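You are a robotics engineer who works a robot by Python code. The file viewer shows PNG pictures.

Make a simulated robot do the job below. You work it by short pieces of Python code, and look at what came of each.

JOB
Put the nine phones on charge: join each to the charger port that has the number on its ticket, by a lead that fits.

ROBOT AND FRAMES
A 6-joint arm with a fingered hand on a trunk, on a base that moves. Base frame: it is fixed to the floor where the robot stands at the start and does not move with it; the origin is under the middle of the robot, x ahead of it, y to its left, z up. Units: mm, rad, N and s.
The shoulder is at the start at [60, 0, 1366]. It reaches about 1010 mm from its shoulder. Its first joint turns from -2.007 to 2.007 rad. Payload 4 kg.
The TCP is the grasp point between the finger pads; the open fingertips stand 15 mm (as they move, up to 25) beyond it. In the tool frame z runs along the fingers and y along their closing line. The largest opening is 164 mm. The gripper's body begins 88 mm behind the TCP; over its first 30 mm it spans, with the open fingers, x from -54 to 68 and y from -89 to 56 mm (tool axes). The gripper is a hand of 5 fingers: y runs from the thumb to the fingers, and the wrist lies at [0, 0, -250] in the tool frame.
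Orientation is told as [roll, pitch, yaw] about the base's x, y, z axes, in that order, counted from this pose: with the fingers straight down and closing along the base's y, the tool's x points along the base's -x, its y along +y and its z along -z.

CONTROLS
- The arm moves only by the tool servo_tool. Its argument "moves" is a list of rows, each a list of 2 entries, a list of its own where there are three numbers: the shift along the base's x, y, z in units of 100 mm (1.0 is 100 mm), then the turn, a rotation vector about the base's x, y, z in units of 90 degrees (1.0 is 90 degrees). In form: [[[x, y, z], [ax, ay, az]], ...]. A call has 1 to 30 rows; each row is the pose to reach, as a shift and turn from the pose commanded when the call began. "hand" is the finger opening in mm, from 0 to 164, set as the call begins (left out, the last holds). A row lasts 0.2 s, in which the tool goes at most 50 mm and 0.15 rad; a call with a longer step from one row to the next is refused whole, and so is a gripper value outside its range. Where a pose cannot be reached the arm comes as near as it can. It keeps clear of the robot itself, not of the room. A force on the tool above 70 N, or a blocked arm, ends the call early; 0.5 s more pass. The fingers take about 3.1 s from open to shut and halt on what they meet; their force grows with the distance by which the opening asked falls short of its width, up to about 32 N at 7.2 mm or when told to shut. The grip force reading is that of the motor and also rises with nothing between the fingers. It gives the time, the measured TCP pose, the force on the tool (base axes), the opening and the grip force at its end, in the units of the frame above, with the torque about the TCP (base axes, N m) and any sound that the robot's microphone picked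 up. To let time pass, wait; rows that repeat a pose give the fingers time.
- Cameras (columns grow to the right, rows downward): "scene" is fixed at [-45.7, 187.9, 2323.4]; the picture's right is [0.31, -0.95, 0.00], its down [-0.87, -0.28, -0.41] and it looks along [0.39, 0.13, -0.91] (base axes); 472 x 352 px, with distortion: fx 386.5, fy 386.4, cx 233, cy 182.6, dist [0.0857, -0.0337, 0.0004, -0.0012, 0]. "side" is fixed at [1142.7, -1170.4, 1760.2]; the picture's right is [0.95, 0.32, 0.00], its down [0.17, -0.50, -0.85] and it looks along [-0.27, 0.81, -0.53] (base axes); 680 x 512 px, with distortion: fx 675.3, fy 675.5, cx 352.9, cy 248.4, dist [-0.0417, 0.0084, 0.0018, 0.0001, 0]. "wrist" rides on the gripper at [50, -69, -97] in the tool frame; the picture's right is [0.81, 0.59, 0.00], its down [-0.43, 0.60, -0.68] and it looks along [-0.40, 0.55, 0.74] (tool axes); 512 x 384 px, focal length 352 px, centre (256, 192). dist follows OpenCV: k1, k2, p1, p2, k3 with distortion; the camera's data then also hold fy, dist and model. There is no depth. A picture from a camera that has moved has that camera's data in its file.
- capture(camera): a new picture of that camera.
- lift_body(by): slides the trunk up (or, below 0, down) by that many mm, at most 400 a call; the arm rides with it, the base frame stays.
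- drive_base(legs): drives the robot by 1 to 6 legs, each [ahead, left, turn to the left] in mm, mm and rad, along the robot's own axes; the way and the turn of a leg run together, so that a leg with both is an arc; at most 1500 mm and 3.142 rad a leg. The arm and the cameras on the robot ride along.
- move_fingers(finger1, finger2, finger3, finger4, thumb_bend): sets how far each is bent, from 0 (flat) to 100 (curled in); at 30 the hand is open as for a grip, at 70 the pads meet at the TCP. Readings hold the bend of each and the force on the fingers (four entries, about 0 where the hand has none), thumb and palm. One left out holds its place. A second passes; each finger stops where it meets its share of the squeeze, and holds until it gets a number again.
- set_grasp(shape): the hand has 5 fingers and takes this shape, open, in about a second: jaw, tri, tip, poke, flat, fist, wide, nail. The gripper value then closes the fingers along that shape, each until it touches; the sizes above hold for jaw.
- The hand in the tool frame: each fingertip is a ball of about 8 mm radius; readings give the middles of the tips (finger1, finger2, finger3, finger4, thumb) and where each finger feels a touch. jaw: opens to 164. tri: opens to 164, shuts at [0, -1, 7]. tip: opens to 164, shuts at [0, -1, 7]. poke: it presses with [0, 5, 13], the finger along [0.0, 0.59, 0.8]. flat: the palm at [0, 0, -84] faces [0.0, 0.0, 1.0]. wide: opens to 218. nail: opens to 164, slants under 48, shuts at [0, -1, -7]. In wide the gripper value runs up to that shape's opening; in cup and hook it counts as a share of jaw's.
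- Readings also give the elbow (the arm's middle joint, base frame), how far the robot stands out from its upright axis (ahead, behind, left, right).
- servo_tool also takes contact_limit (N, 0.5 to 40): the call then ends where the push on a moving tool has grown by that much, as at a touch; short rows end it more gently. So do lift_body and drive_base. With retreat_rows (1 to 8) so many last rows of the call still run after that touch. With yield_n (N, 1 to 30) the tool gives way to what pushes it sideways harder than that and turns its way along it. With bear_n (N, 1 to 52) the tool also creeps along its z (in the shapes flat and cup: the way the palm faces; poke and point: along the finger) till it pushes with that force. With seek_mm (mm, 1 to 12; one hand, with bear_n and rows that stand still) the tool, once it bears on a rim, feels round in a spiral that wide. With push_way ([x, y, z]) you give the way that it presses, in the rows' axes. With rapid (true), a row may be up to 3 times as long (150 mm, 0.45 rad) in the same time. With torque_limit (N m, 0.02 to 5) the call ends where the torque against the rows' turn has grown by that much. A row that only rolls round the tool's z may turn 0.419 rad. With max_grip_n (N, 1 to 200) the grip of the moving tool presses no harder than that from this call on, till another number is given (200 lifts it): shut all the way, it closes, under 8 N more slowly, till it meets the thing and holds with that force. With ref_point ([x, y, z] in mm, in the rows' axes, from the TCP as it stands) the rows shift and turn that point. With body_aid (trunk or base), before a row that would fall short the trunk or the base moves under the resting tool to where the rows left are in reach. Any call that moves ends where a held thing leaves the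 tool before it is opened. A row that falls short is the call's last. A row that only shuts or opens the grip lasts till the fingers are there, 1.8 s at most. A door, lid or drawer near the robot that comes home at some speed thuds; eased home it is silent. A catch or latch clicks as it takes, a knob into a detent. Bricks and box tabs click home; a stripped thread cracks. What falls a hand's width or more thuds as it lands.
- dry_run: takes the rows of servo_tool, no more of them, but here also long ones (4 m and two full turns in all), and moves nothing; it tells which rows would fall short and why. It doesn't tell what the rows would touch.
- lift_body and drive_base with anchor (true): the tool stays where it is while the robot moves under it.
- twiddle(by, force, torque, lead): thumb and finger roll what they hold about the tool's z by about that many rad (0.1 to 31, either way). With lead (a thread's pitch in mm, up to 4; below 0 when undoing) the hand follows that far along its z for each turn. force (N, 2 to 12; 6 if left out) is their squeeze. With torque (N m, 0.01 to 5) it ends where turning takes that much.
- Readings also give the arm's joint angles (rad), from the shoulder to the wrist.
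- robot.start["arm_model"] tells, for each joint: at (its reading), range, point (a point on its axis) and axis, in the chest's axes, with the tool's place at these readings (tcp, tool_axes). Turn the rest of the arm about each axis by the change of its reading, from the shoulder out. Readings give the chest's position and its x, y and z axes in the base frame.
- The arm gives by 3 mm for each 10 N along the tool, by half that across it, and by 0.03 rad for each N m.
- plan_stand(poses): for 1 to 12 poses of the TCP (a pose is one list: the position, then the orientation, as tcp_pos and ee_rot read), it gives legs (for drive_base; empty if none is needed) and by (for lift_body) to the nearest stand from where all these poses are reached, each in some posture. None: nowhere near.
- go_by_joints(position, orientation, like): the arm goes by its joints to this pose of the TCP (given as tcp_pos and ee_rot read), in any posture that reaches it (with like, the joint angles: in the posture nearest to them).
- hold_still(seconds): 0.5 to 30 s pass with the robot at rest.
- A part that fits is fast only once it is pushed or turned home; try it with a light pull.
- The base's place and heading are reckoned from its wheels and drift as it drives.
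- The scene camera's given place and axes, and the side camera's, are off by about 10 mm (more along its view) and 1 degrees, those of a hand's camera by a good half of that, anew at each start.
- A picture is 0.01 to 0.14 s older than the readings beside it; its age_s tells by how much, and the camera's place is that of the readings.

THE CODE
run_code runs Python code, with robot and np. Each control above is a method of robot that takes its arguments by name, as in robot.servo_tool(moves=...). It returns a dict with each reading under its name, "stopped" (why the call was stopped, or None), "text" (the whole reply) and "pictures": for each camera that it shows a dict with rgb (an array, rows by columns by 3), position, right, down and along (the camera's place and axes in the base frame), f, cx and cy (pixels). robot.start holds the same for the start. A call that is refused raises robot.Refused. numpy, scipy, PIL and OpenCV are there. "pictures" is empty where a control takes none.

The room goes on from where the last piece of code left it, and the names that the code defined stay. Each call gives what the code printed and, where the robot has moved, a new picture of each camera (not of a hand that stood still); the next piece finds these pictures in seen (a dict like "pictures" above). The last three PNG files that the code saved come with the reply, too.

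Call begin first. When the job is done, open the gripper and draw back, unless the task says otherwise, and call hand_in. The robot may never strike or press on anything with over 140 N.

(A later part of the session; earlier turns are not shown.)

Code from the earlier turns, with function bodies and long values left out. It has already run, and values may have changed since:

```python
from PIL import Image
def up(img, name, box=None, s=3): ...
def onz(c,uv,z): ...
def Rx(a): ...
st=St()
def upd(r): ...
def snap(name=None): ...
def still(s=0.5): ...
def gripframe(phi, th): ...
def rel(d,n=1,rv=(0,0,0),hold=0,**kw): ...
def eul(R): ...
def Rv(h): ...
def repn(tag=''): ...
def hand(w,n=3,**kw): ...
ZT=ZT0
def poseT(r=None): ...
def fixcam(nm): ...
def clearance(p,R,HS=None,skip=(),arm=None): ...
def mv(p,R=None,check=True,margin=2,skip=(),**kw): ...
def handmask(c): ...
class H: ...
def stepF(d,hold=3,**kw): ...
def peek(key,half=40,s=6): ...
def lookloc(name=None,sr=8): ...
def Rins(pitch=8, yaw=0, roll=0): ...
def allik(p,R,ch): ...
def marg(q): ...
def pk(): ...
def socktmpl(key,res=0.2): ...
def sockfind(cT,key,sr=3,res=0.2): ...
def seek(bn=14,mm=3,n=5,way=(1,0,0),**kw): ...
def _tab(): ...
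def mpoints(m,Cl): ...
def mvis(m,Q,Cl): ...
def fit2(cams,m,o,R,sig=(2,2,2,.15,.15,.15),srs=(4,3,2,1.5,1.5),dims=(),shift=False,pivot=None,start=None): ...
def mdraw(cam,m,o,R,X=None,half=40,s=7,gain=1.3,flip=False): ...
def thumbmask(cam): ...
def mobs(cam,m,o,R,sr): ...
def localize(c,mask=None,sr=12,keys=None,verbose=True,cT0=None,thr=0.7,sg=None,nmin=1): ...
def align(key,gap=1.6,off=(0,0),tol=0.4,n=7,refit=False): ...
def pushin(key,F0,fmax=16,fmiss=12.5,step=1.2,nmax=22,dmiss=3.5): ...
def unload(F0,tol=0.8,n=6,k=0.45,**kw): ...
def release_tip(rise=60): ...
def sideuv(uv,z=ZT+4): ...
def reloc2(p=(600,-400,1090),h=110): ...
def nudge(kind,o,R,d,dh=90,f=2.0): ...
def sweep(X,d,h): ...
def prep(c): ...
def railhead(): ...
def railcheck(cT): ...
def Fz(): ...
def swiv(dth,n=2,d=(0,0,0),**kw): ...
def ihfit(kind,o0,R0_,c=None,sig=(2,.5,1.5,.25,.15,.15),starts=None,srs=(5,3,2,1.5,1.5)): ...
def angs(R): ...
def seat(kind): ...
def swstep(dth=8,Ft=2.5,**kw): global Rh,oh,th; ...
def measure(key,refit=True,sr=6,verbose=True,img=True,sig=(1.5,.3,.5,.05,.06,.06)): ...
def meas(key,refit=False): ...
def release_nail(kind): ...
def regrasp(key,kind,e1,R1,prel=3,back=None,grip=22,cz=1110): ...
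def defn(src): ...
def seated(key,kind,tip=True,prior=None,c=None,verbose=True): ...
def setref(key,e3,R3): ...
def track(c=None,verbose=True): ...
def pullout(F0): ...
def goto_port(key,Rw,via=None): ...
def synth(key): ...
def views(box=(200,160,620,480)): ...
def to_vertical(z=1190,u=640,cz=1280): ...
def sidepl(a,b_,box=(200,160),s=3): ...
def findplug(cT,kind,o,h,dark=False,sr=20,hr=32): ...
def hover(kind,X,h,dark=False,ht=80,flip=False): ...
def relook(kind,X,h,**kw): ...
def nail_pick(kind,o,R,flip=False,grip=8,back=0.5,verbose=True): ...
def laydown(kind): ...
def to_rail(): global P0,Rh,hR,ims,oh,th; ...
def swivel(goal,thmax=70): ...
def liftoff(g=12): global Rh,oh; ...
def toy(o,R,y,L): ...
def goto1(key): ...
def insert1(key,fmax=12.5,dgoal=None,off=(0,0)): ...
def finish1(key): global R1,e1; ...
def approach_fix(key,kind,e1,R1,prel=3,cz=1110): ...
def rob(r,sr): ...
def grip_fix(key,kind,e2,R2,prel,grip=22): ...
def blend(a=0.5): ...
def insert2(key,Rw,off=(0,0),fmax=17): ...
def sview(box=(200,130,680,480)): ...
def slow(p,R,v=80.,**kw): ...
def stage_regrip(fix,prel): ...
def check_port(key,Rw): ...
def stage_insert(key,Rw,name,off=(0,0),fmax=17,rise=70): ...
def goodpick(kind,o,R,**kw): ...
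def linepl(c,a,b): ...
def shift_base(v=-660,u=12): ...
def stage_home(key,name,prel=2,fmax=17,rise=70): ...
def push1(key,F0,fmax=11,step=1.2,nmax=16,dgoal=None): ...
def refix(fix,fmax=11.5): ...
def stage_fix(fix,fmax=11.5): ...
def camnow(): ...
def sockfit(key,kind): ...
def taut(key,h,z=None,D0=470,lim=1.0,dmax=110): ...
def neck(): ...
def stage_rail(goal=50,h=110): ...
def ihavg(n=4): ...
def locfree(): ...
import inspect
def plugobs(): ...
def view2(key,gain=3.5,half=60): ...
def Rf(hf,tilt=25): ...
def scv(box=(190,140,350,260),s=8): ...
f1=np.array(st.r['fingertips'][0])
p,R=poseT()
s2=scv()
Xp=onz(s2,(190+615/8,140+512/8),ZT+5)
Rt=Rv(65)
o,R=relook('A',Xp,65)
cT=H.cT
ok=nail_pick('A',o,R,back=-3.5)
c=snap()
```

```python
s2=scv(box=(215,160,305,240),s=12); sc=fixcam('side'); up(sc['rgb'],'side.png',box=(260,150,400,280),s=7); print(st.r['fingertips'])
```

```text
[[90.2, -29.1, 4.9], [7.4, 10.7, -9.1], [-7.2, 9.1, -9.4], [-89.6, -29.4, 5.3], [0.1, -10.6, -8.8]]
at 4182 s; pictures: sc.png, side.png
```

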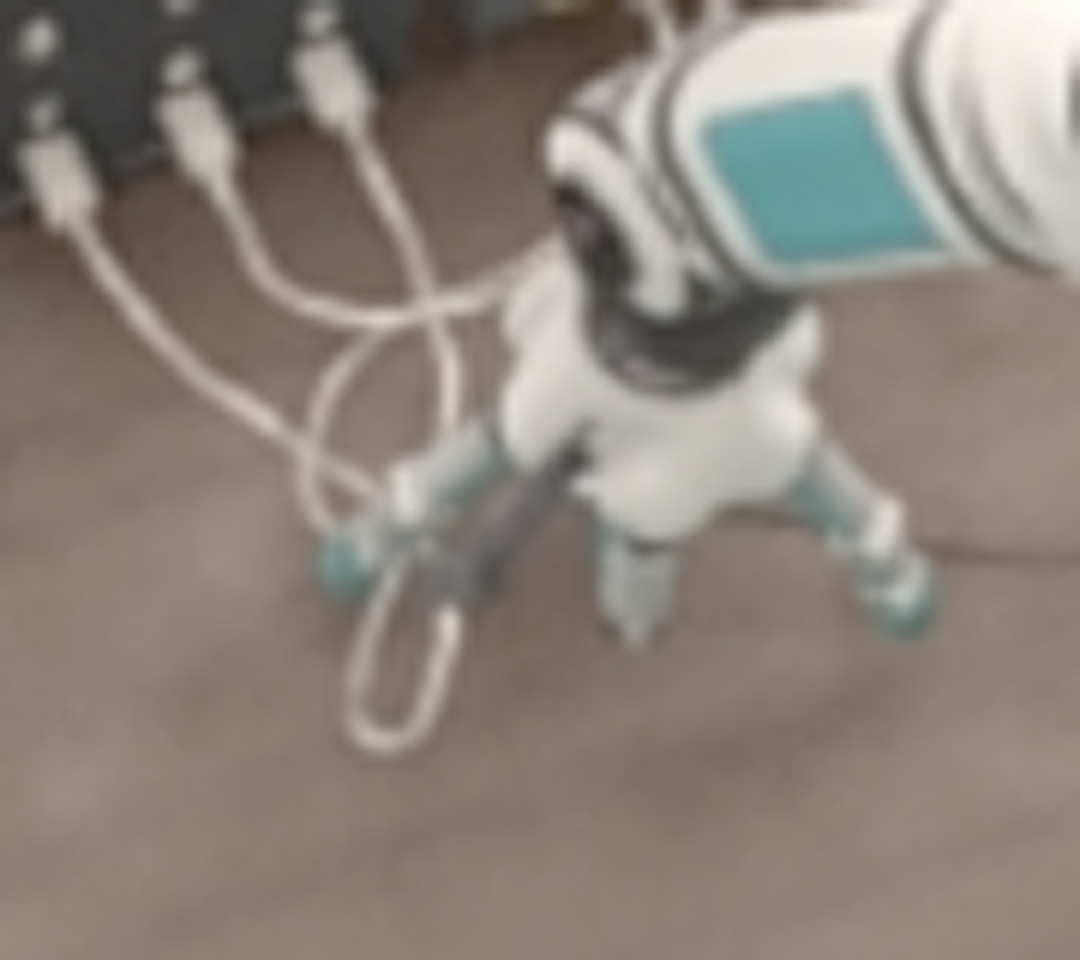

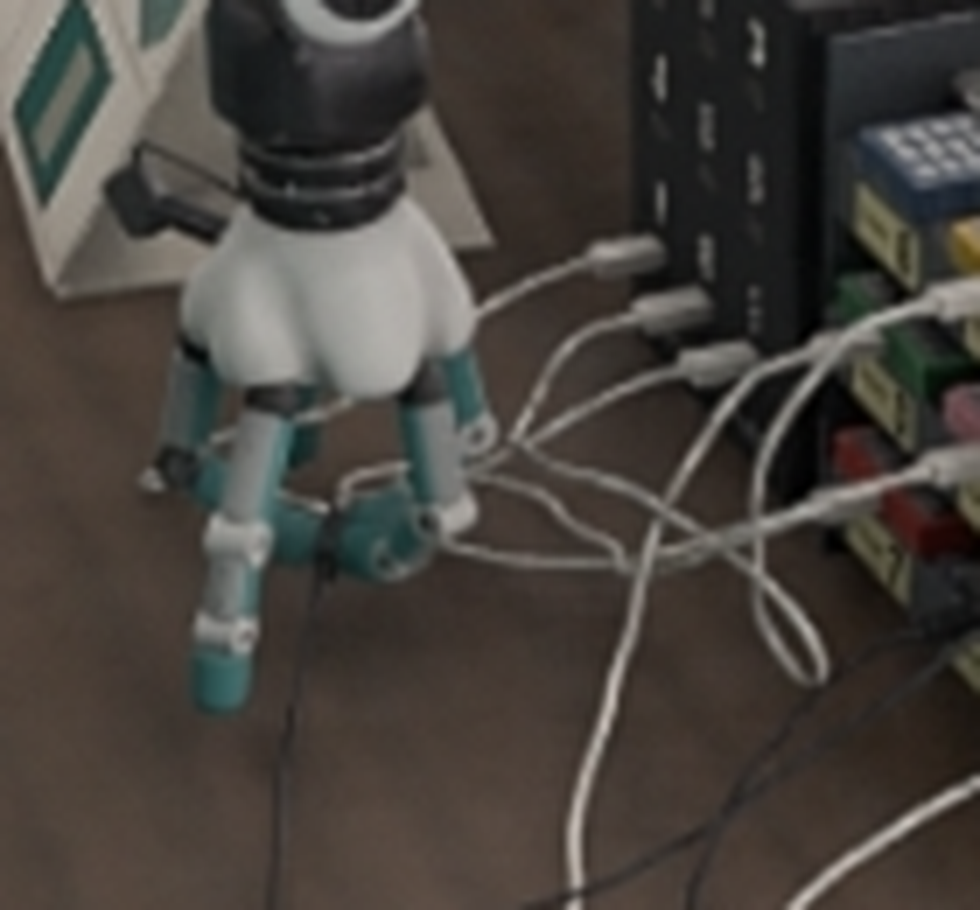

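```python
rel([0,0,70],6,hold=1,contact_limit=3); slow([510,-270,940],Rv(60),80); still(0.5); c=snap(); cand=[]
for ro in (-80,-60,-40,40,60,80):
    oh,Rh,info=ihfit('A',[11,-1.0,-5],gripframe(0,0)@Rx(np.radians(ro)),c,sig=(3,1,2,.4,.15,.15),srs=(6,4,3,2,1.5),starts=[np.zeros(6),[-3,0,0,0,0,0],[3,0,0,0,0,0]]); cand.append((info['score'],oh,Rh,H.im)); print(ro,info['score'],oh.round(1),angs(Rh))
cand.sort(key=lambda r:-r[0]); Image.fromarray(cand[0][3]).save('ih.png'); print(cand[0][2].round(2)); repn()
```

```text
-80 29.0 [10.2  2.6 -4.7] th -2 yaw -6 roll -82
-60 28.9 [10.1  2.7 -4.5] th -2 yaw -6 roll -82
-40 26.8 [ 9.7  3.  -3.9] th -0 yaw -7 roll -82
40 20.2 [14.2 -0.  -5.2] th -1 yaw -3 roll 42
60 20.5 [13.4 -1.9 -7.1] th -11 yaw 2 roll 68
80 15.6 [10.6  1.3 -2.2] th 8 yaw -7 roll 64
[[ 0.99  0.05  0.1 ]
 [ 0.11 -0.14 -0.98]
 [-0.03  0.99 -0.15]]
 p [ 510.57 -270.36  938.66] w 10.5 gf 7.6 ff [0.0, 2.6, 4.0, 0.0, 4.7, 0.1] F [ 0.06 -0.16 -0.15] tips [7.4, 10.7, -9.1] [-7.2, 9.1, -9.4] [0.1, -10.6, -8.8] [[5.6, 5.3, -8.1], [-4.8, 4.0, -6.2], [-2.1, -6.0, -5.7]]
at 4188 s; pictures: scene, wrist, side, ih.png
```

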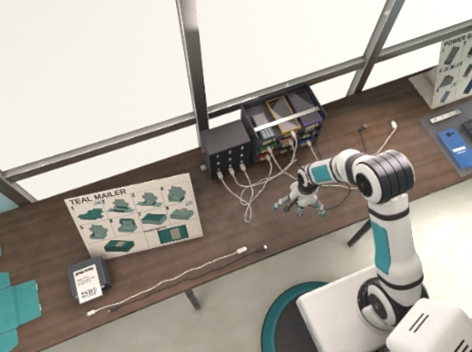

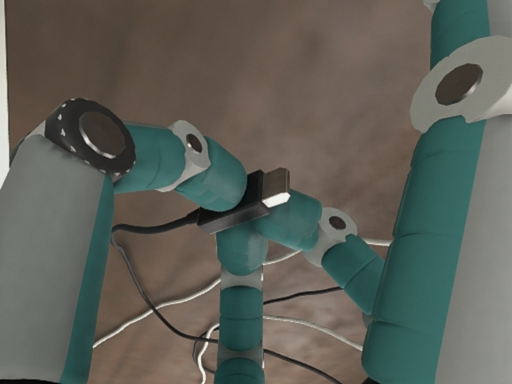

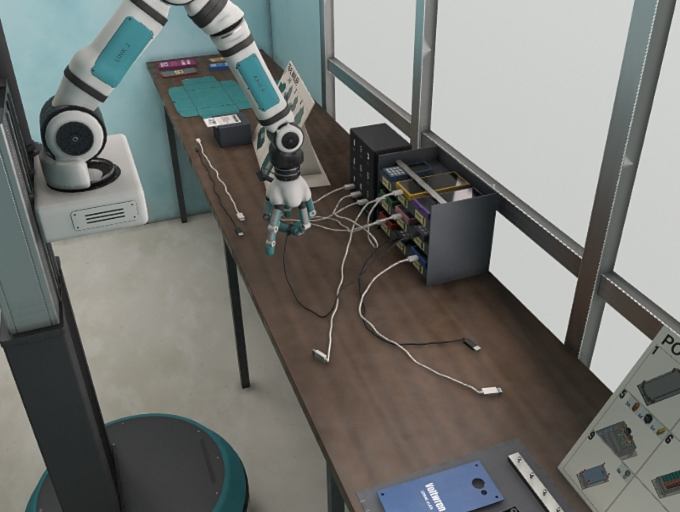

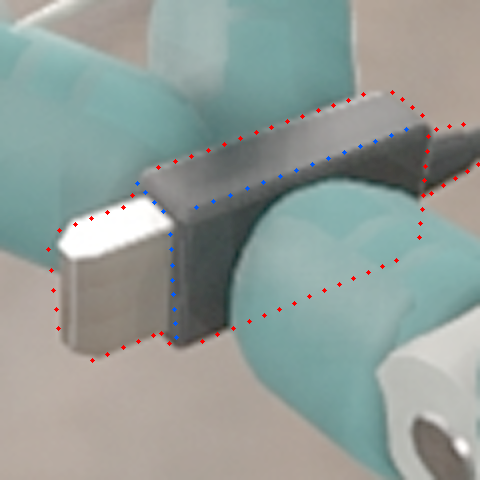

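```python
Rt=Rv(62)@Rx(np.radians(33)); slow([525,-262,900],Rt,60); still(0.5); print(clearance([525,-262,ZT+10],Rt)); F0=Fz()
rel([0,0,ZT+16-poseT()[0][2]],3,hold=2)
for i in range(10):
    rel([0,0,-1.2],1,hold=3)
    if (Fz()-F0)[2]>0.6: break
repn('down'); rel([0,0,3],1,hold=2); hand(17,4); rel([0,0,2],1,hold=3,hand=23); y_=Rv(62)[:,1]
rel(y_*5+[0,0,4],2,hold=3,hand=32); rel(y_*8+[0,0,8],3,hold=2); rel([0,0,50],3,hold=1); hand(70,2,max_grip_n=200)
o,R=hover('A',[525,-262],62); Image.fromarray(H.im).save('ih.png')
```

```text
(-0.3, 'table', 'finger2.1')
down p [ 526.67 -263.19  863.06] w 10.4 gf 8.4 ff [0.0, 3.6, 4.6, 0.1, 5.1, 0.0] F [0.05 0.35 0.7 ] tips [7.4, 10.7, -9.1] [-7.2, 9.1, -9.4] [0.1, -10.6, -8.8] [[4.8, 4.3, -7.8], [-5.1, 3.2, -6.0], [-1.6, -4.5, -6.1]] 
plug [ 528.4 -245.1  855. ] 68.5 83 0.55 47.9
at 4208 s; pictures: scene, wrist, side, ih.png
```

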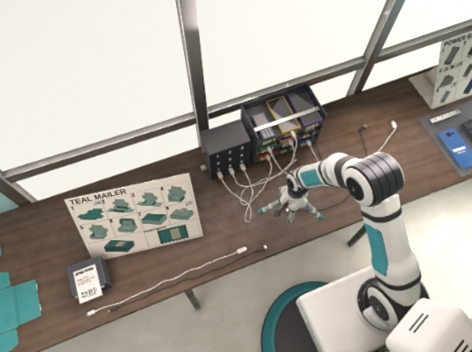

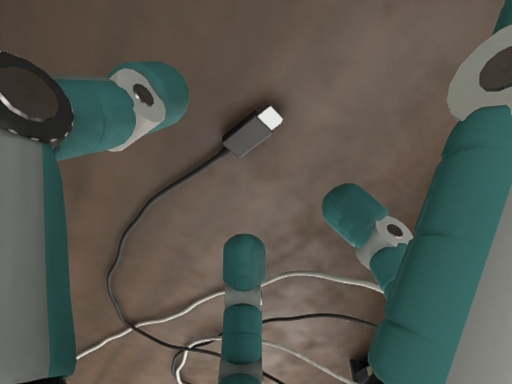

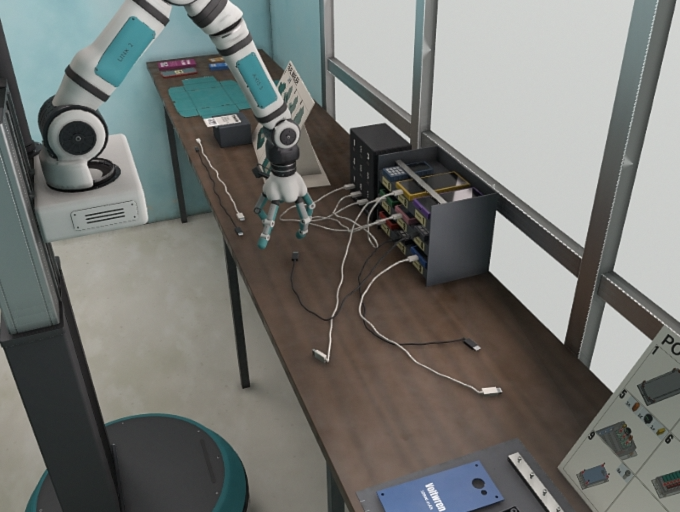

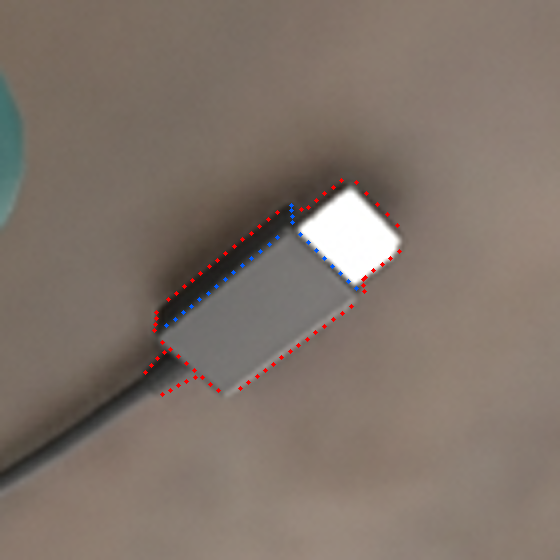

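```python
ok=goodpick('A',o,R,back=1.0); print(ok, st.r['joint angles'])
```

```text
picked p [ 523.97 -257.79  873.36] w 16.2 gf 8.3 ff [0.1, 4.0, 3.8, 0.0, 7.8, 0.0] F [-0.11  0.28 -0.06] tips [8.6, 12.1, -8.1] [-9.2, 11.5, -7.7] [-0.3, -15.4, -8.3] [[9.1, 5.4, -3.0], [-8.4, 5.8, -2.9], [-0.8, -9.4, -7.7]] 
  in hand [13.9 -1.  -3.8] th 2 yaw -1 roll 8 21.7
True [-0.038, 0.794, 0.0, 2.021, 0.019, 0.325, 0.408]
at 4219 s; pictures: scene, wrist, side, ih.png
```

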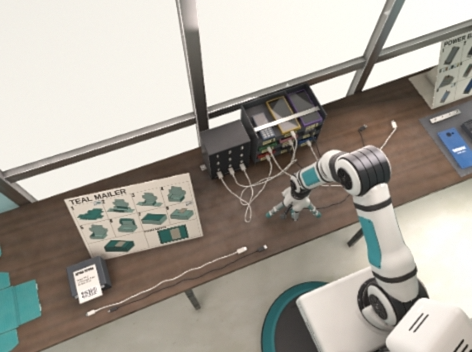

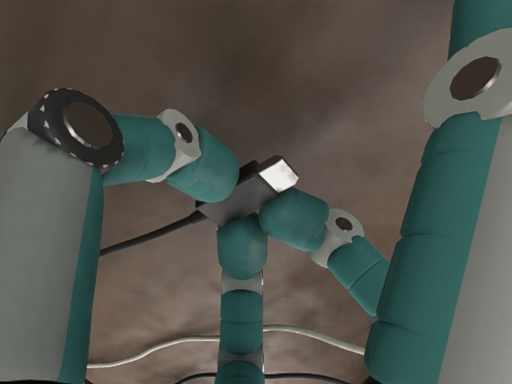

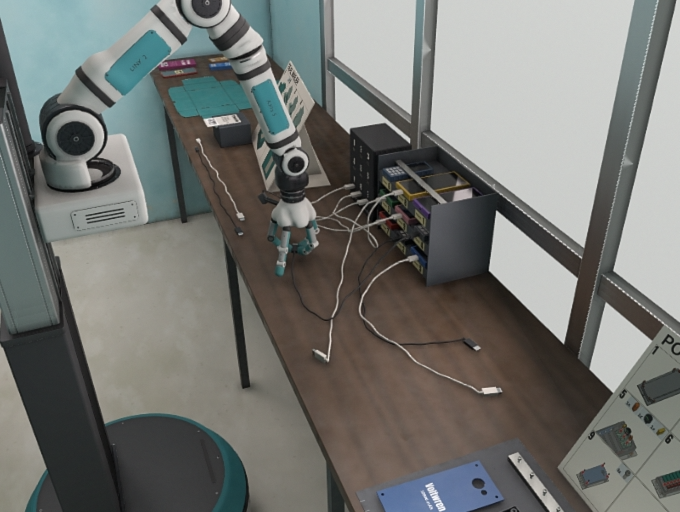

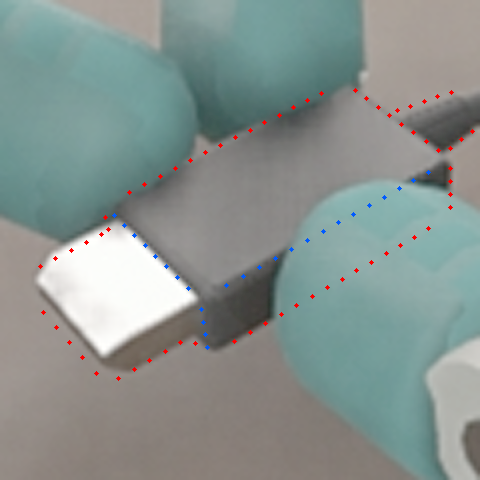

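```python
defn(inspect.getsource(swstep).replace("starts=[np.zeros(6),np.r_[0,0,0,-.25,0,0]]","starts=[np.zeros(6),np.r_[0,0,0,-.25,0,0],np.r_[0,0,0,.25,0,0],np.r_[0,0,0,.45,0,0]]"))
defn('''
def ihbest(n=16,c=None):
    c=c or snap(); rg=np.random.default_rng(1); rs=[]; ct=prep(CTOOL|{'rgb':c['rgb']}); m=MODEL[H.kind]
    for i in range(n):
        s_=rg.normal(size=6)*[.6,.6,1.0,.25,.06,.06]*(i>0)
        o_,R_,mm,info=fit2([ct],m,H.o,H.R,sig=(3,3,3,.6,.3,.3),srs=(3,2,1.5,1.5,1.2),start=s_); rs.append((info['score'],o_,R_))
    rs.sort(key=lambda r:-r[0]); Tc=np.array([t for t in (st.r['touch'][1],st.r['touch'][4]) if t])
    for r in rs[:5]: print('  ',r[0],r[1].round(1),angs(r[2]),((Tc-r[1])@r[2]).round(1).tolist())
    H.o,H.R=rs[0][1],rs[0][2]; H.rs=rs; Image.fromarray(np.hstack([mdraw(ct,m,r[1],r[2],half=60,s=5,gain=2 if H.dark else 1.1) for r in rs[:2]])).save('ih2.png')
''')
slow([560,-380,1060],Rv(55),120); stage_rail(57); ihbest()
```

```text
base [  20.01 -490.61    0.93] 
  loc ['t1', 'td1', 'td9', 'td2', 'tt1', 's1'] rms 0.17 d [-1.36  4.37  0.5 ] [ 0.05 -0.07 -0.37]
over rail [12.9 -1.  -3.9] th -2 yaw -0 roll 7 30.5
seated p [ 781.75 -489.5  1062.51] w 17.5 gf 4.4 ff [0.0, 2.4, 2.3, 0.1, 5.2, 0.1] F [-1.48  0.31  4.49] tips [10.3, 12.3, -8.7] [-10.3, 12.2, -7.9] [0.3, -15.8, -7.8] [[10.2, 5.6, -7.9], [-9.5, 6.0, -7.6], [-0.1, -9.8, -7.4]] 
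   [12.5  0.6 -3.7] th 6 yaw -5 roll -1 21.4
8 | th 8 yaw -1 roll 0 cen [-1.2 -0.  -5.1] sc 30.1 w 16.7 ff [0.0, 1.6, 2.0, 0.0, 3.8] F [ 0.  -0.2  1.9] b 20.0
16 | th 13 yaw -1 roll 0 cen [-1.  -0.1 -5.6] sc 31.7 w 16.5 ff [0.0, 2.0, 2.0, 0.1, 4.1] F [-0.1  0.1  1.6] b 20.0
24 | th 18 yaw -1 roll -2 cen [-0.5 -0.4 -7.2] sc 31.7 w 17.0 ff [0.0, 3.1, 2.2, 0.0, 4.9] F [0.5 0.3 2.4] b 20.0
32 | th 25 yaw -1 roll -7 cen [-0.1 -0.5 -8.3] sc 43.7 w 17.0 ff [0.1, 2.2, 2.0, 0.1, 3.8] F [-0.3  0.2  1.4] b 20.0
40 | th 28 yaw 0 roll -12 cen [ 0.   0.  -8.4] sc 39.9 w 17.0 ff [0.0, 2.3, 1.6, 0.1, 3.2] F [0.1 0.1 0.8] b 20.0
48 | th 37 yaw 0 roll -16 cen [ 0.4  0.8 -8.1] sc 38.9 w 16.4 ff [0.1, 2.4, 0.4, 0.0, 2.8] F [0.4 0.6 1.2] b 17.0
56 | th 48 yaw -1 roll -19 cen [ 1.   1.5 -8.5] sc 33.8 w 15.8 ff [0.0, 2.9, 0.0, 0.0, 2.0] F [0.  0.2 0.9] b 16.0
64 | th 53 yaw -1 roll -17 cen [  2.1   0.9 -10.3] sc 35.4 w 14.3 ff [0.0, 3.5, 0.4, 0.0, 3.5] F [-0.6  0.4  1.2] b 23.0
70 | th 55 yaw 3 roll -17 cen [  3.2   0.7 -11. ] sc 32.9 w 14.3 ff [0.0, 4.6, 1.0, 0.0, 3.7] F [-1.6 -0.1  2. ] b 27.0
off p [ 740.65 -489.92 1079.91] w 13.3 gf 8.6 ff [0.0, 7.1, 1.4, 0.1, 6.8, 0.1] F [-0.2  -0.35 -0.28] tips [7.9, 12.5, -6.5] [-7.1, 7.3, -9.6] [-0.8, -12.4, -9.1] [[6.2, 8.1, -6.3], [-0.1, 7.0, -14.6], [1.9, -8.1, -7.8]] 
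   [11.   0.6 -0. ] th 54 yaw 4 roll -13 36.2
   40.5 [10.1  1.6  1.4] th 58 yaw 1 roll -16 [[-8.7, -6.3, -1.0], [-11.9, 10.2, 0.7]]
   39.9 [10.   1.7  1.5] th 58 yaw 1 roll -16 [[-8.8, -6.2, -0.8], [-12.0, 10.2, 0.9]]
   39.9 [10.1  1.6  1.3] th 58 yaw 1 roll -16 [[-8.6, -6.3, -1.1], [-11.9, 10.1, 0.8]]
   39.8 [10.1  1.6  1.3] th 58 yaw 1 roll -16 [[-8.7, -6.3, -1.0], [-11.9, 10.2, 0.8]]
   39.8 [10.1  1.7  1.4] th 58 yaw 1 roll -16 [[-8.7, -6.2, -0.9], [-12.0, 10.2, 0.9]]
at 4266 s; pictures: scene, wrist, side, ih.png, ih2.png
```

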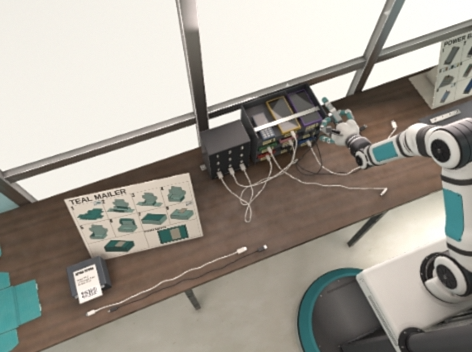

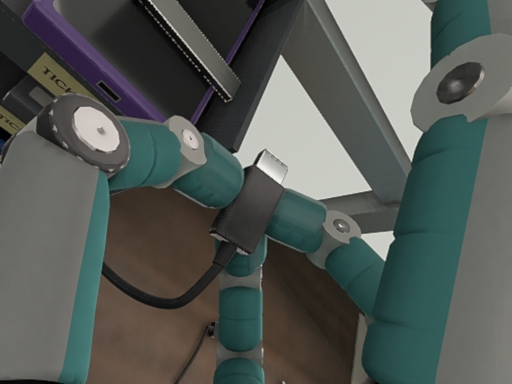

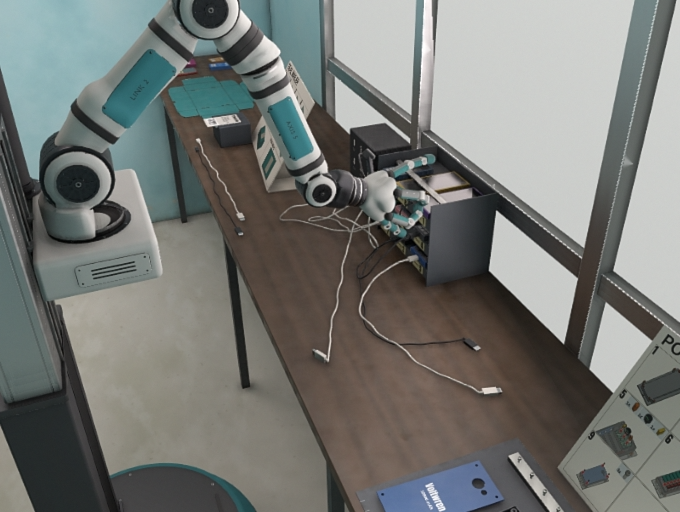

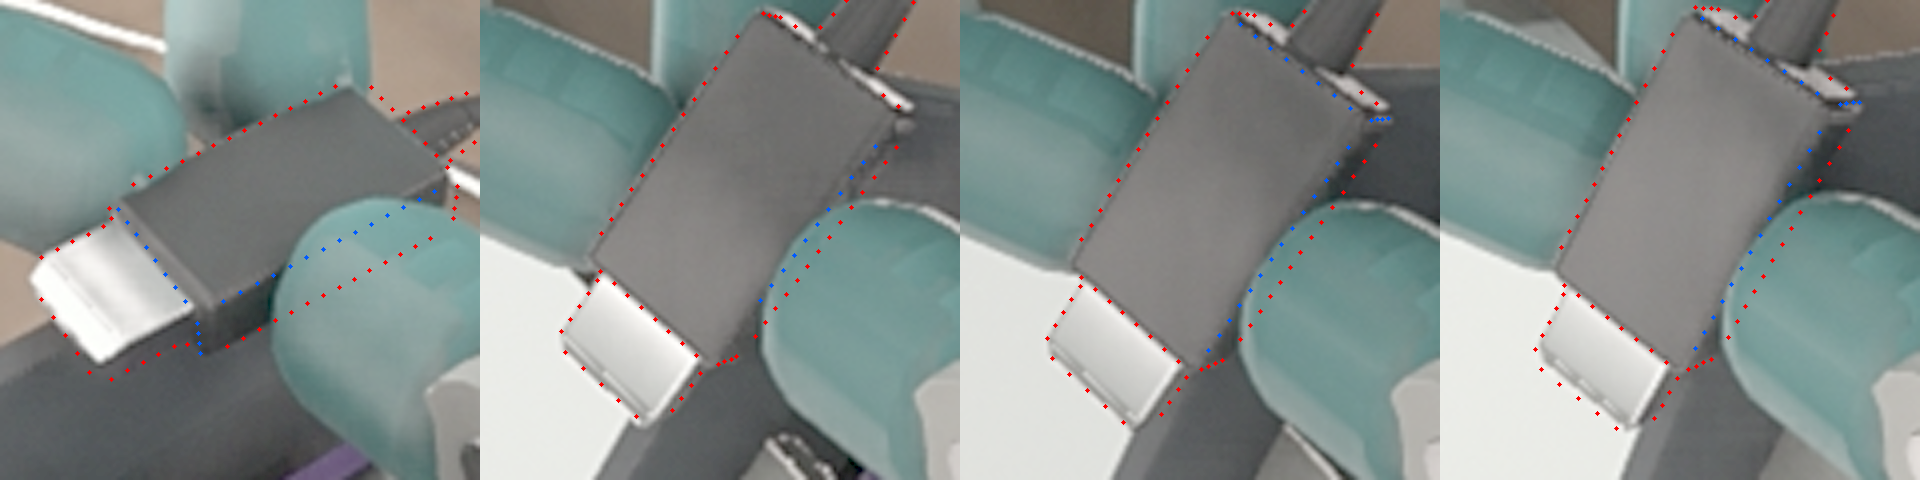

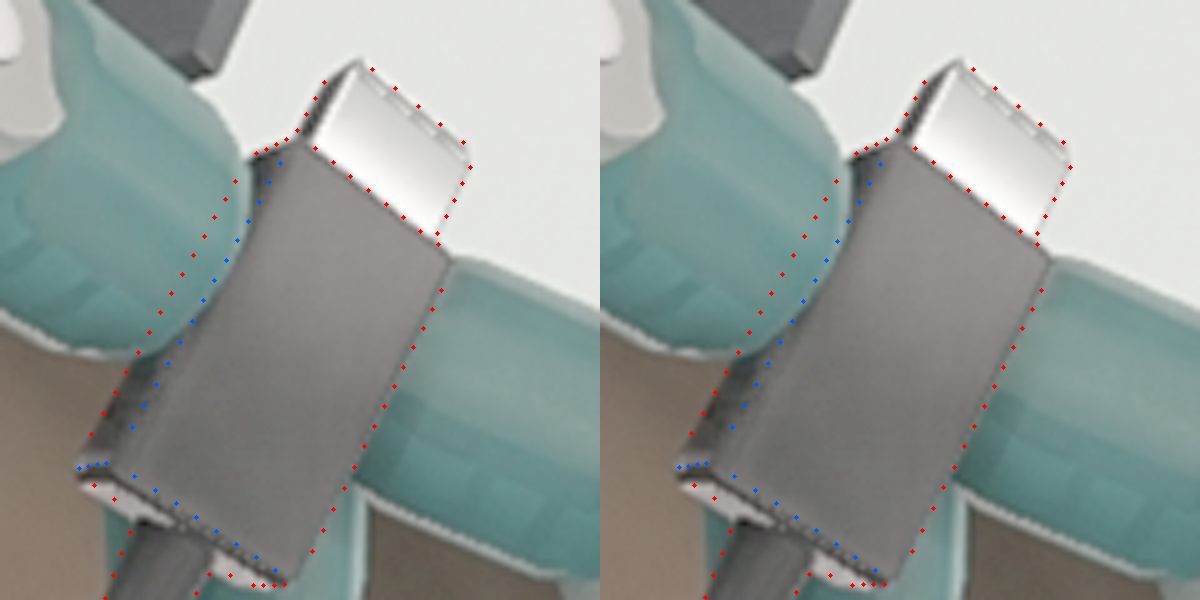

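```python
defn('''
def raycorr(target=1.05):
    Ts=[]
    for i in range(3): still(0.5); Ts.append([st.r['touch'][k] for k in (1,4)])
    Tm=np.mean(Ts,0); cy=((Tm-H.o)@H.R)[:,1].mean(); r_=H.o-H.R[:,0]*12-CTOOL['position']; r_/=np.linalg.norm(r_)
    d=np.clip((cy-target)/(r_@H.R[:,1]),-3,1); H.o=H.o+r_*d; print('  raycorr',round(cy,2),round(d,2),H.o.round(1))
def goto2(key,Rt_=None):
    Rt_=I3 if Rt_ is None else Rt_
    l=MODEL[H.kind]['l']; p,R=toolfor(PORT[key]-[l+20,0,0],Rt_,H.o,H.R); p0=poseT()[0]
    print('  clear',clearance(*toolfor(PORT[key]-[3,0,0],Rt_,H.o,H.R)))
    mv([705,p0[1],1135],poseT()[1]); mv([705,p0[1]+np.clip(p[1]-p0[1],-90,90),1135],R); mv([705,p[1],1125],R); mv(p+[-15,0,15],R); mv(p+[0,0,4],R); still(0.7); H.d=None; measure(key,refit=False,sr=8)
def line2(key,Rt_=None,gap=2.0):
    correct(key,6,Rw_t=Rt_,gain=0.9,contact_limit=3); still(0.5); measure(key,refit=False,sr=4,img=False); correct(key,3.5,Rw_t=Rt_,gain=0.6); e=align(key,gap=gap,refit=False,off=H.off); still(0.5); H.F0=Fz(); repn(); view2(key,3.0 if H.dark else 1.3)
''')
raycorr(); goto2('p1'); view2('p1',half=70)
```

```text
raycorr 1.76 -2.11 [11.   0.5 -0.2]
  clear (1.8, 'charger', 'finger2.2')
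  loc ['p1', 'pd1', 'p2'] rms 0.42 d [-1.23  0.12 -0.2 ] [-0.02 -0.01  0.05]
  tip-socket [-19.83  -0.38   3.97] eul [-0.13 -0.09  0.16]
at 4275 s; pictures: scene, wrist, side, ih.png
```

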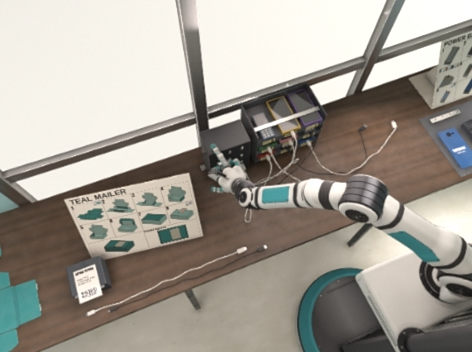

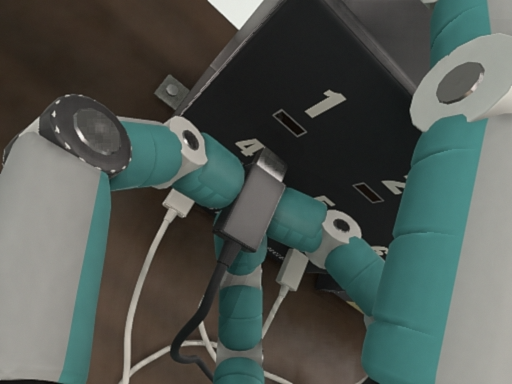

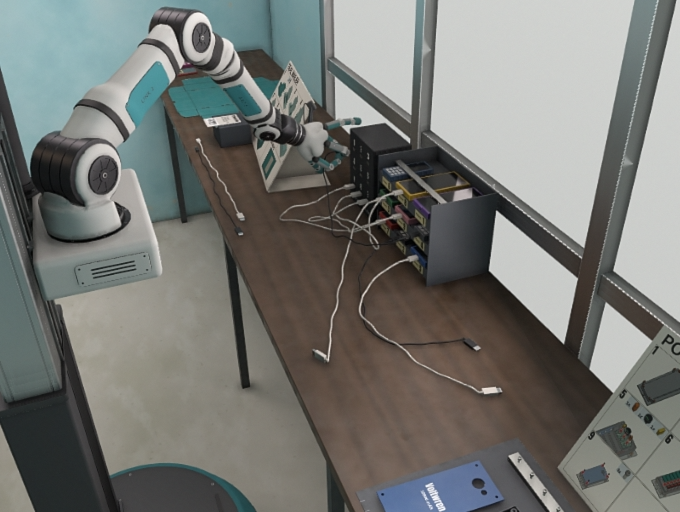

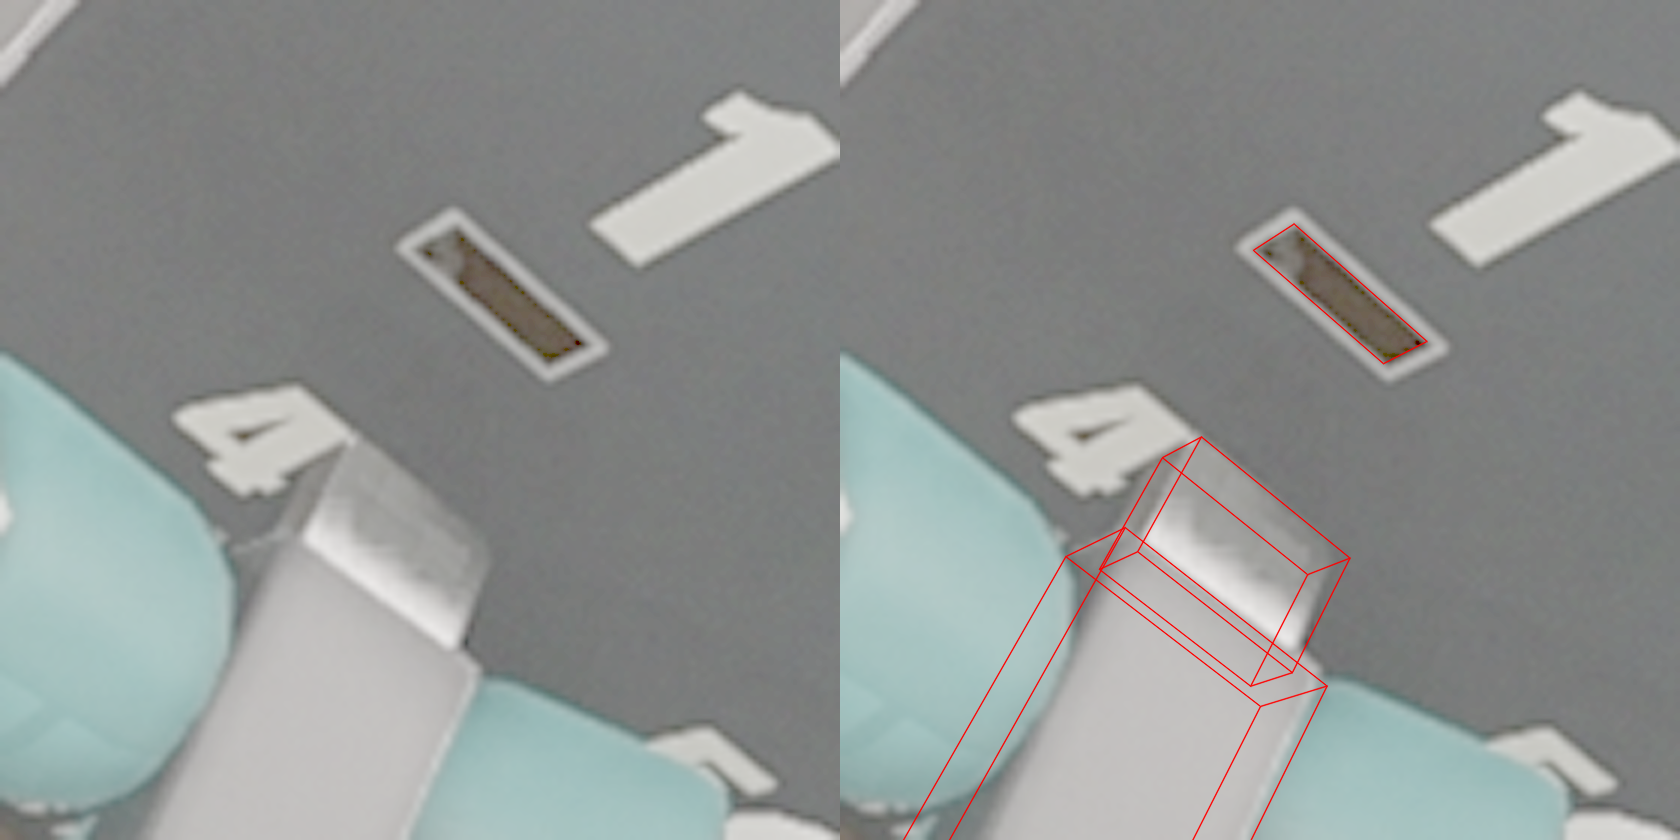

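```python
ihbest(12); raycorr(); measure('p1',refit=False,sr=4,img=False); line2('p1')
```

```text
40.3 [11.   0.6  1.3] th 58 yaw 5 roll -12 [[-9.5, -6.8, -2.4], [-10.8, 9.8, -1.2]]
   40.3 [10.9  0.6  1.3] th 58 yaw 5 roll -12 [[-9.5, -6.8, -2.4], [-10.8, 9.8, -1.2]]
   40.2 [11.   0.6  1.3] th 58 yaw 5 roll -12 [[-9.5, -6.8, -2.4], [-10.8, 9.8, -1.2]]
   37.3 [10.8  0.7  1.4] th 60 yaw 3 roll -12 [[-9.2, -6.9, -2.7], [-11.0, 9.6, -1.6]]
   37.1 [10.8  0.7  1.4] th 60 yaw 3 roll -12 [[-9.2, -6.9, -2.7], [-11.0, 9.6, -1.5]]
  raycorr 0.99 0.14 [10.9  0.7  1.4]
  loc ['p1', 'pd1', 'p2'] rms 0.41 d [-0.08  0.06  0.07] [-0.02 -0.02  0.05]
  tip-socket [-18.62   0.21   3.21] eul [ 3.74 -1.17  3.54]
  loc ['p1', 'pd1', 'p2'] rms 0.48 d [-0.02  0.36 -0.24] [-0.02 -0.02  0.07]
  tip-socket [-5.97  0.06 -0.29] eul [0.66 0.09 0.25]
   align [[-3.4, 0.1, 0.2], [-3.3, 0.5, 0.2], [-1.3, -1.0, -1.0], [-1.5, -0.3, 0.5], [-2.3, -0.4, 0.3], [-2.4, 0.3, -0.2]]
 p [ 751.68  -32.75 1007.81] w 11.3 gf 8.8 ff [0.0, 8.4, 1.4, 0.0, 7.7, 0.1] F [ 0.09 -0.13 -0.48] tips [9.8, 13.1, -6.2] [-4.7, 7.5, -10.6] [-1.1, -12.7, -7.7] [[5.9, 8.2, -5.9], [0.0, 5.7, -12.9], [2.6, -8.3, -5.9]]
at 4285 s; pictures: scene, wrist, side, ih2.png, ih.png
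```

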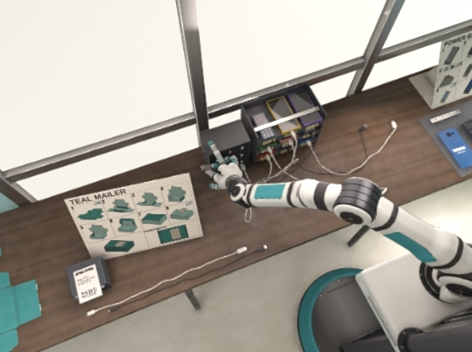

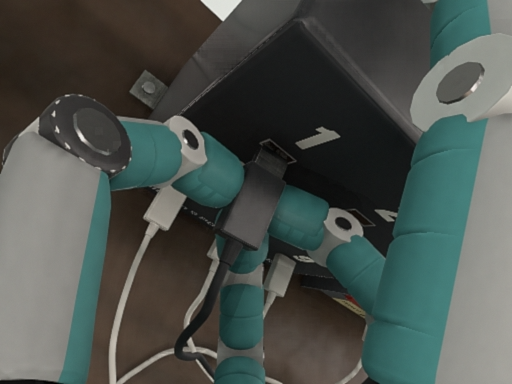

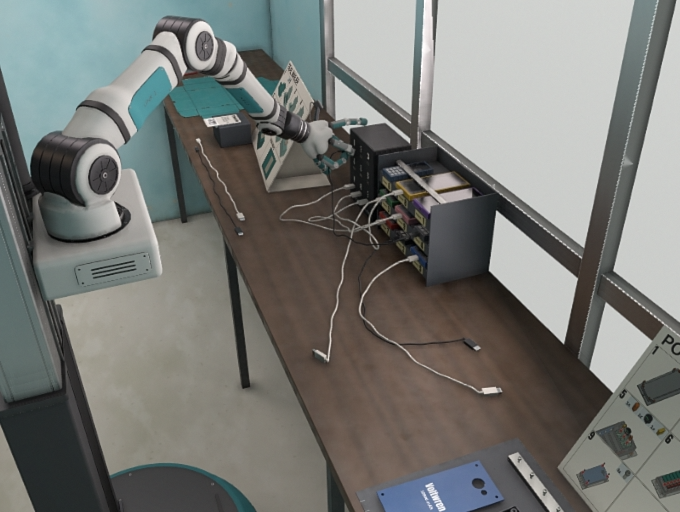

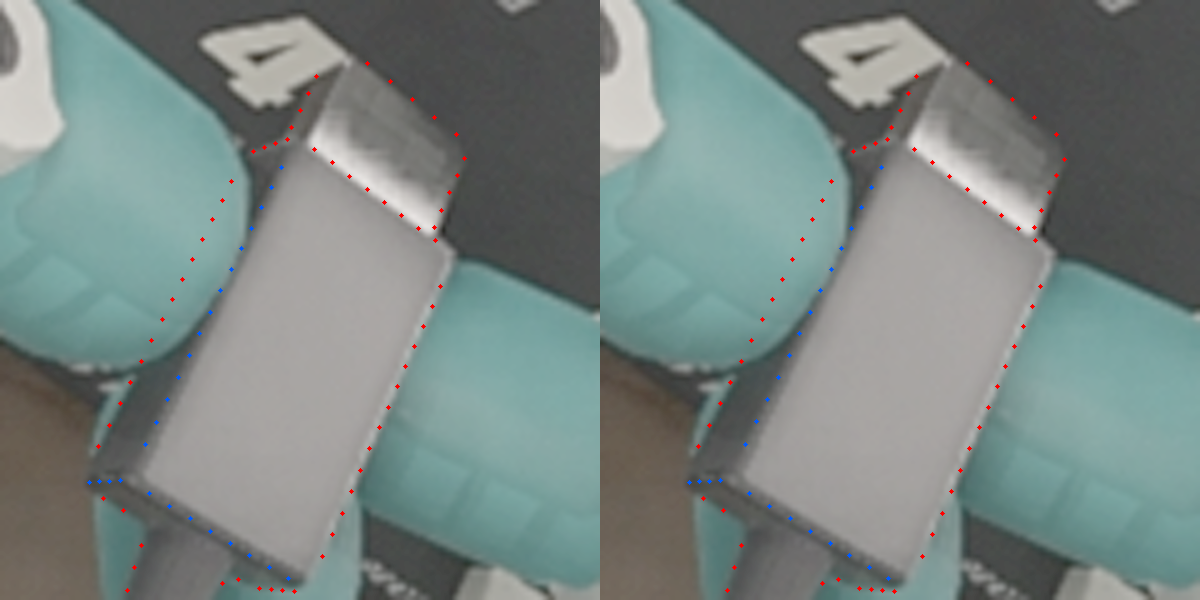

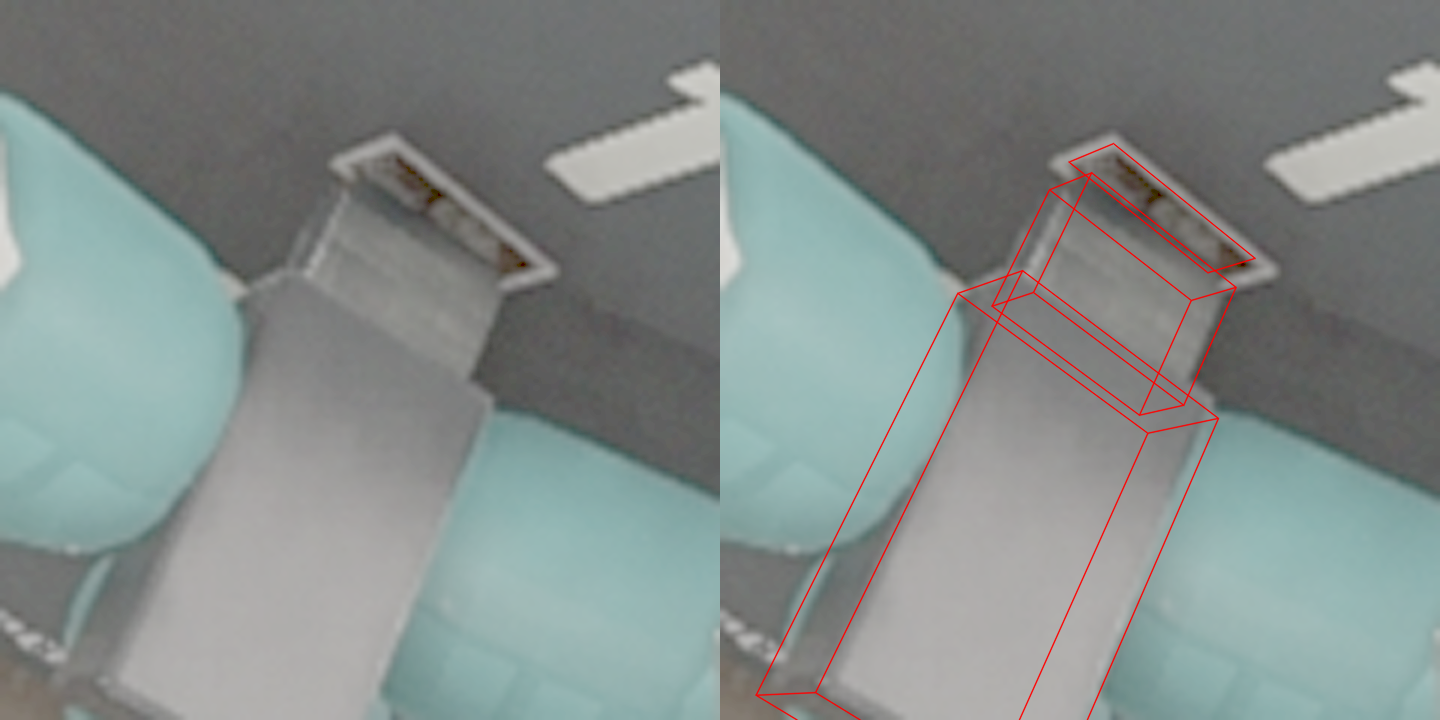

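```python
e,F=push2('p1',H.F0); repn()
```

```text
push -1.5,0.1,0.2|0.1,-0.3,0.1  -0.1,-0.1,0.2|-0.1,-0.2,0.3  1.5,-1.2,-1.0|-0.9,0.0,-0.1  2.5,-1.0,-0.2|-2.4,0.2,-0.5  2.5,-1.0,-0.2|-2.8,0.6,-0.9  3.3,-1.0,-0.7|-3.1,0.3,-0.0  2.8,-0.2,0.4|-4.6,0.2,-1.0  3.5,-0.2,0.1|-6.5,0.6,-0.8  5.0,-0.9,-1.7|-7.4,0.1,-0.4  6.3,-0.9,-2.2|-7.8,-0.2,-0.9
 p [ 759.53  -33.75 1006.51] w 11.2 gf 12.0 ff [0.1, 13.6, 1.5, 0.1, 11.7, 0.0] F [-7.72 -0.35 -1.34] tips [6.2, 14.1, -6.8] [-6.0, 7.4, -10.6] [0.1, -12.1, -9.4] [[5.7, 8.5, -7.0], [-1.4, 6.3, -13.0], [3.6, -7.3, -5.8]]
at 4294 s; pictures: scene, wrist, side, ih.png
```

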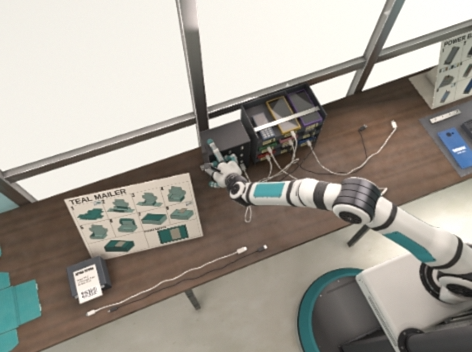

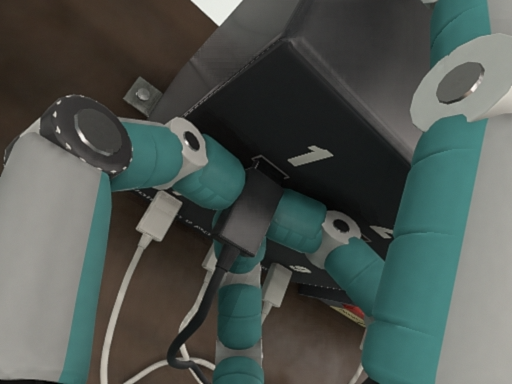

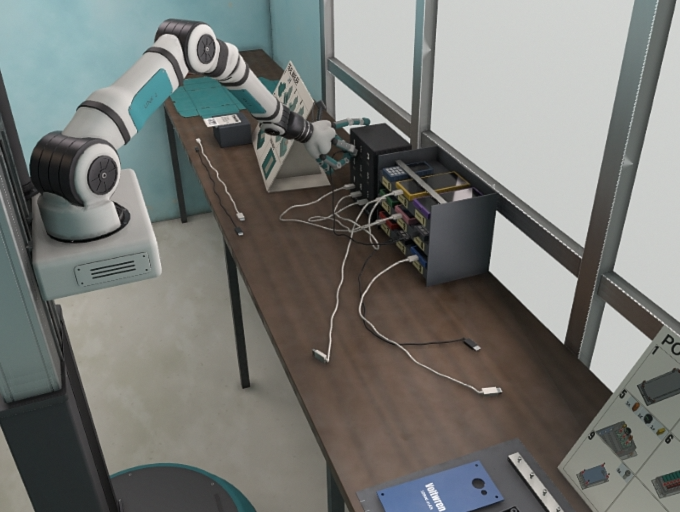

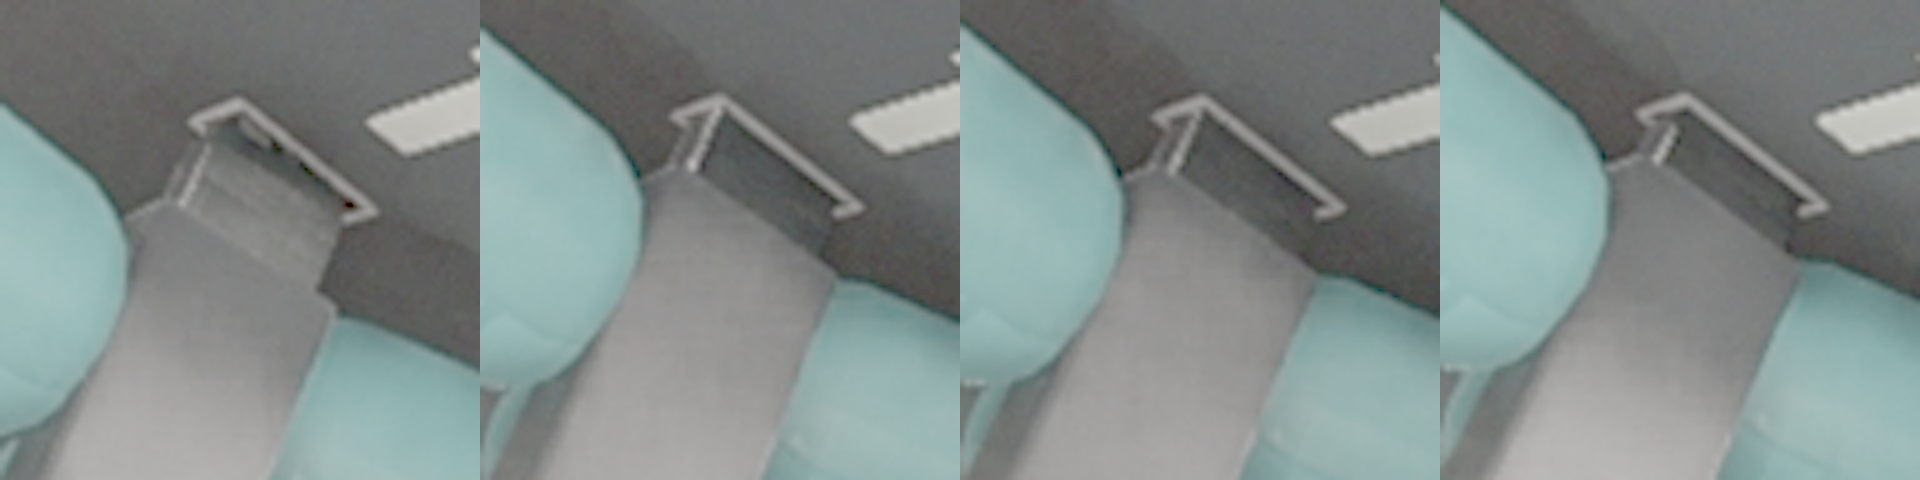

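```python
def pushF(F0,fmax,n=4,step=1.0):
    for i in range(n):
        F=Fz()-F0
        if F[0]<-fmax: break
        rel([step,np.clip(0.2*F[1],-.5,.5)*(abs(F[1])>.6),np.clip(0.2*F[2],-.6,.6)*(abs(F[2])>.6)],1,hold=3); print('   ',(Fz()-F0).round(1),poseT()[0].round(1))
pushF(H.F0,11); im1=sockfit('p1','A'); print(unload(H.F0,tol=0.8)); im2=sockfit('p1','A'); repn(); Image.fromarray(np.hstack([im1,im2])).save('ih.png')
```

```text
[-9.   0.4 -0.2] [ 759.8  -33.9 1006.3]
    [-9.2 -0.9 -0.2] [ 758.7  -32.8 1006.3]
    [-10.1   0.5  -0.6] [ 759.1  -33.  1006.2]
    [-11.4  -0.4  -0.5] [ 762.4  -32.9 1005.9]
  fit [-3.8 -0.3 -0.1] [ 5.3 -3.7  1.9] 25.0 True
[ 0.69 -0.9  -0.52]
  fit [-3.7 -0.5 -0.2] [ 4.6 -4.   3.2] 26.4 True
 p [ 758.34  -34.72 1005.21] w 10.2 gf 11.5 ff [0.0, 11.9, 1.1, 0.0, 9.3, 0.0] F [ 0.78 -1.02 -1.  ] tips [8.8, 13.3, -6.2] [-6.9, 7.8, -8.8] [-0.4, -13.5, -8.3] [[6.9, 8.3, -5.3], [-0.1, 6.9, -11.9], [2.9, -7.0, -4.7]]
at 4304 s; pictures: scene, wrist, side, ih.png
```

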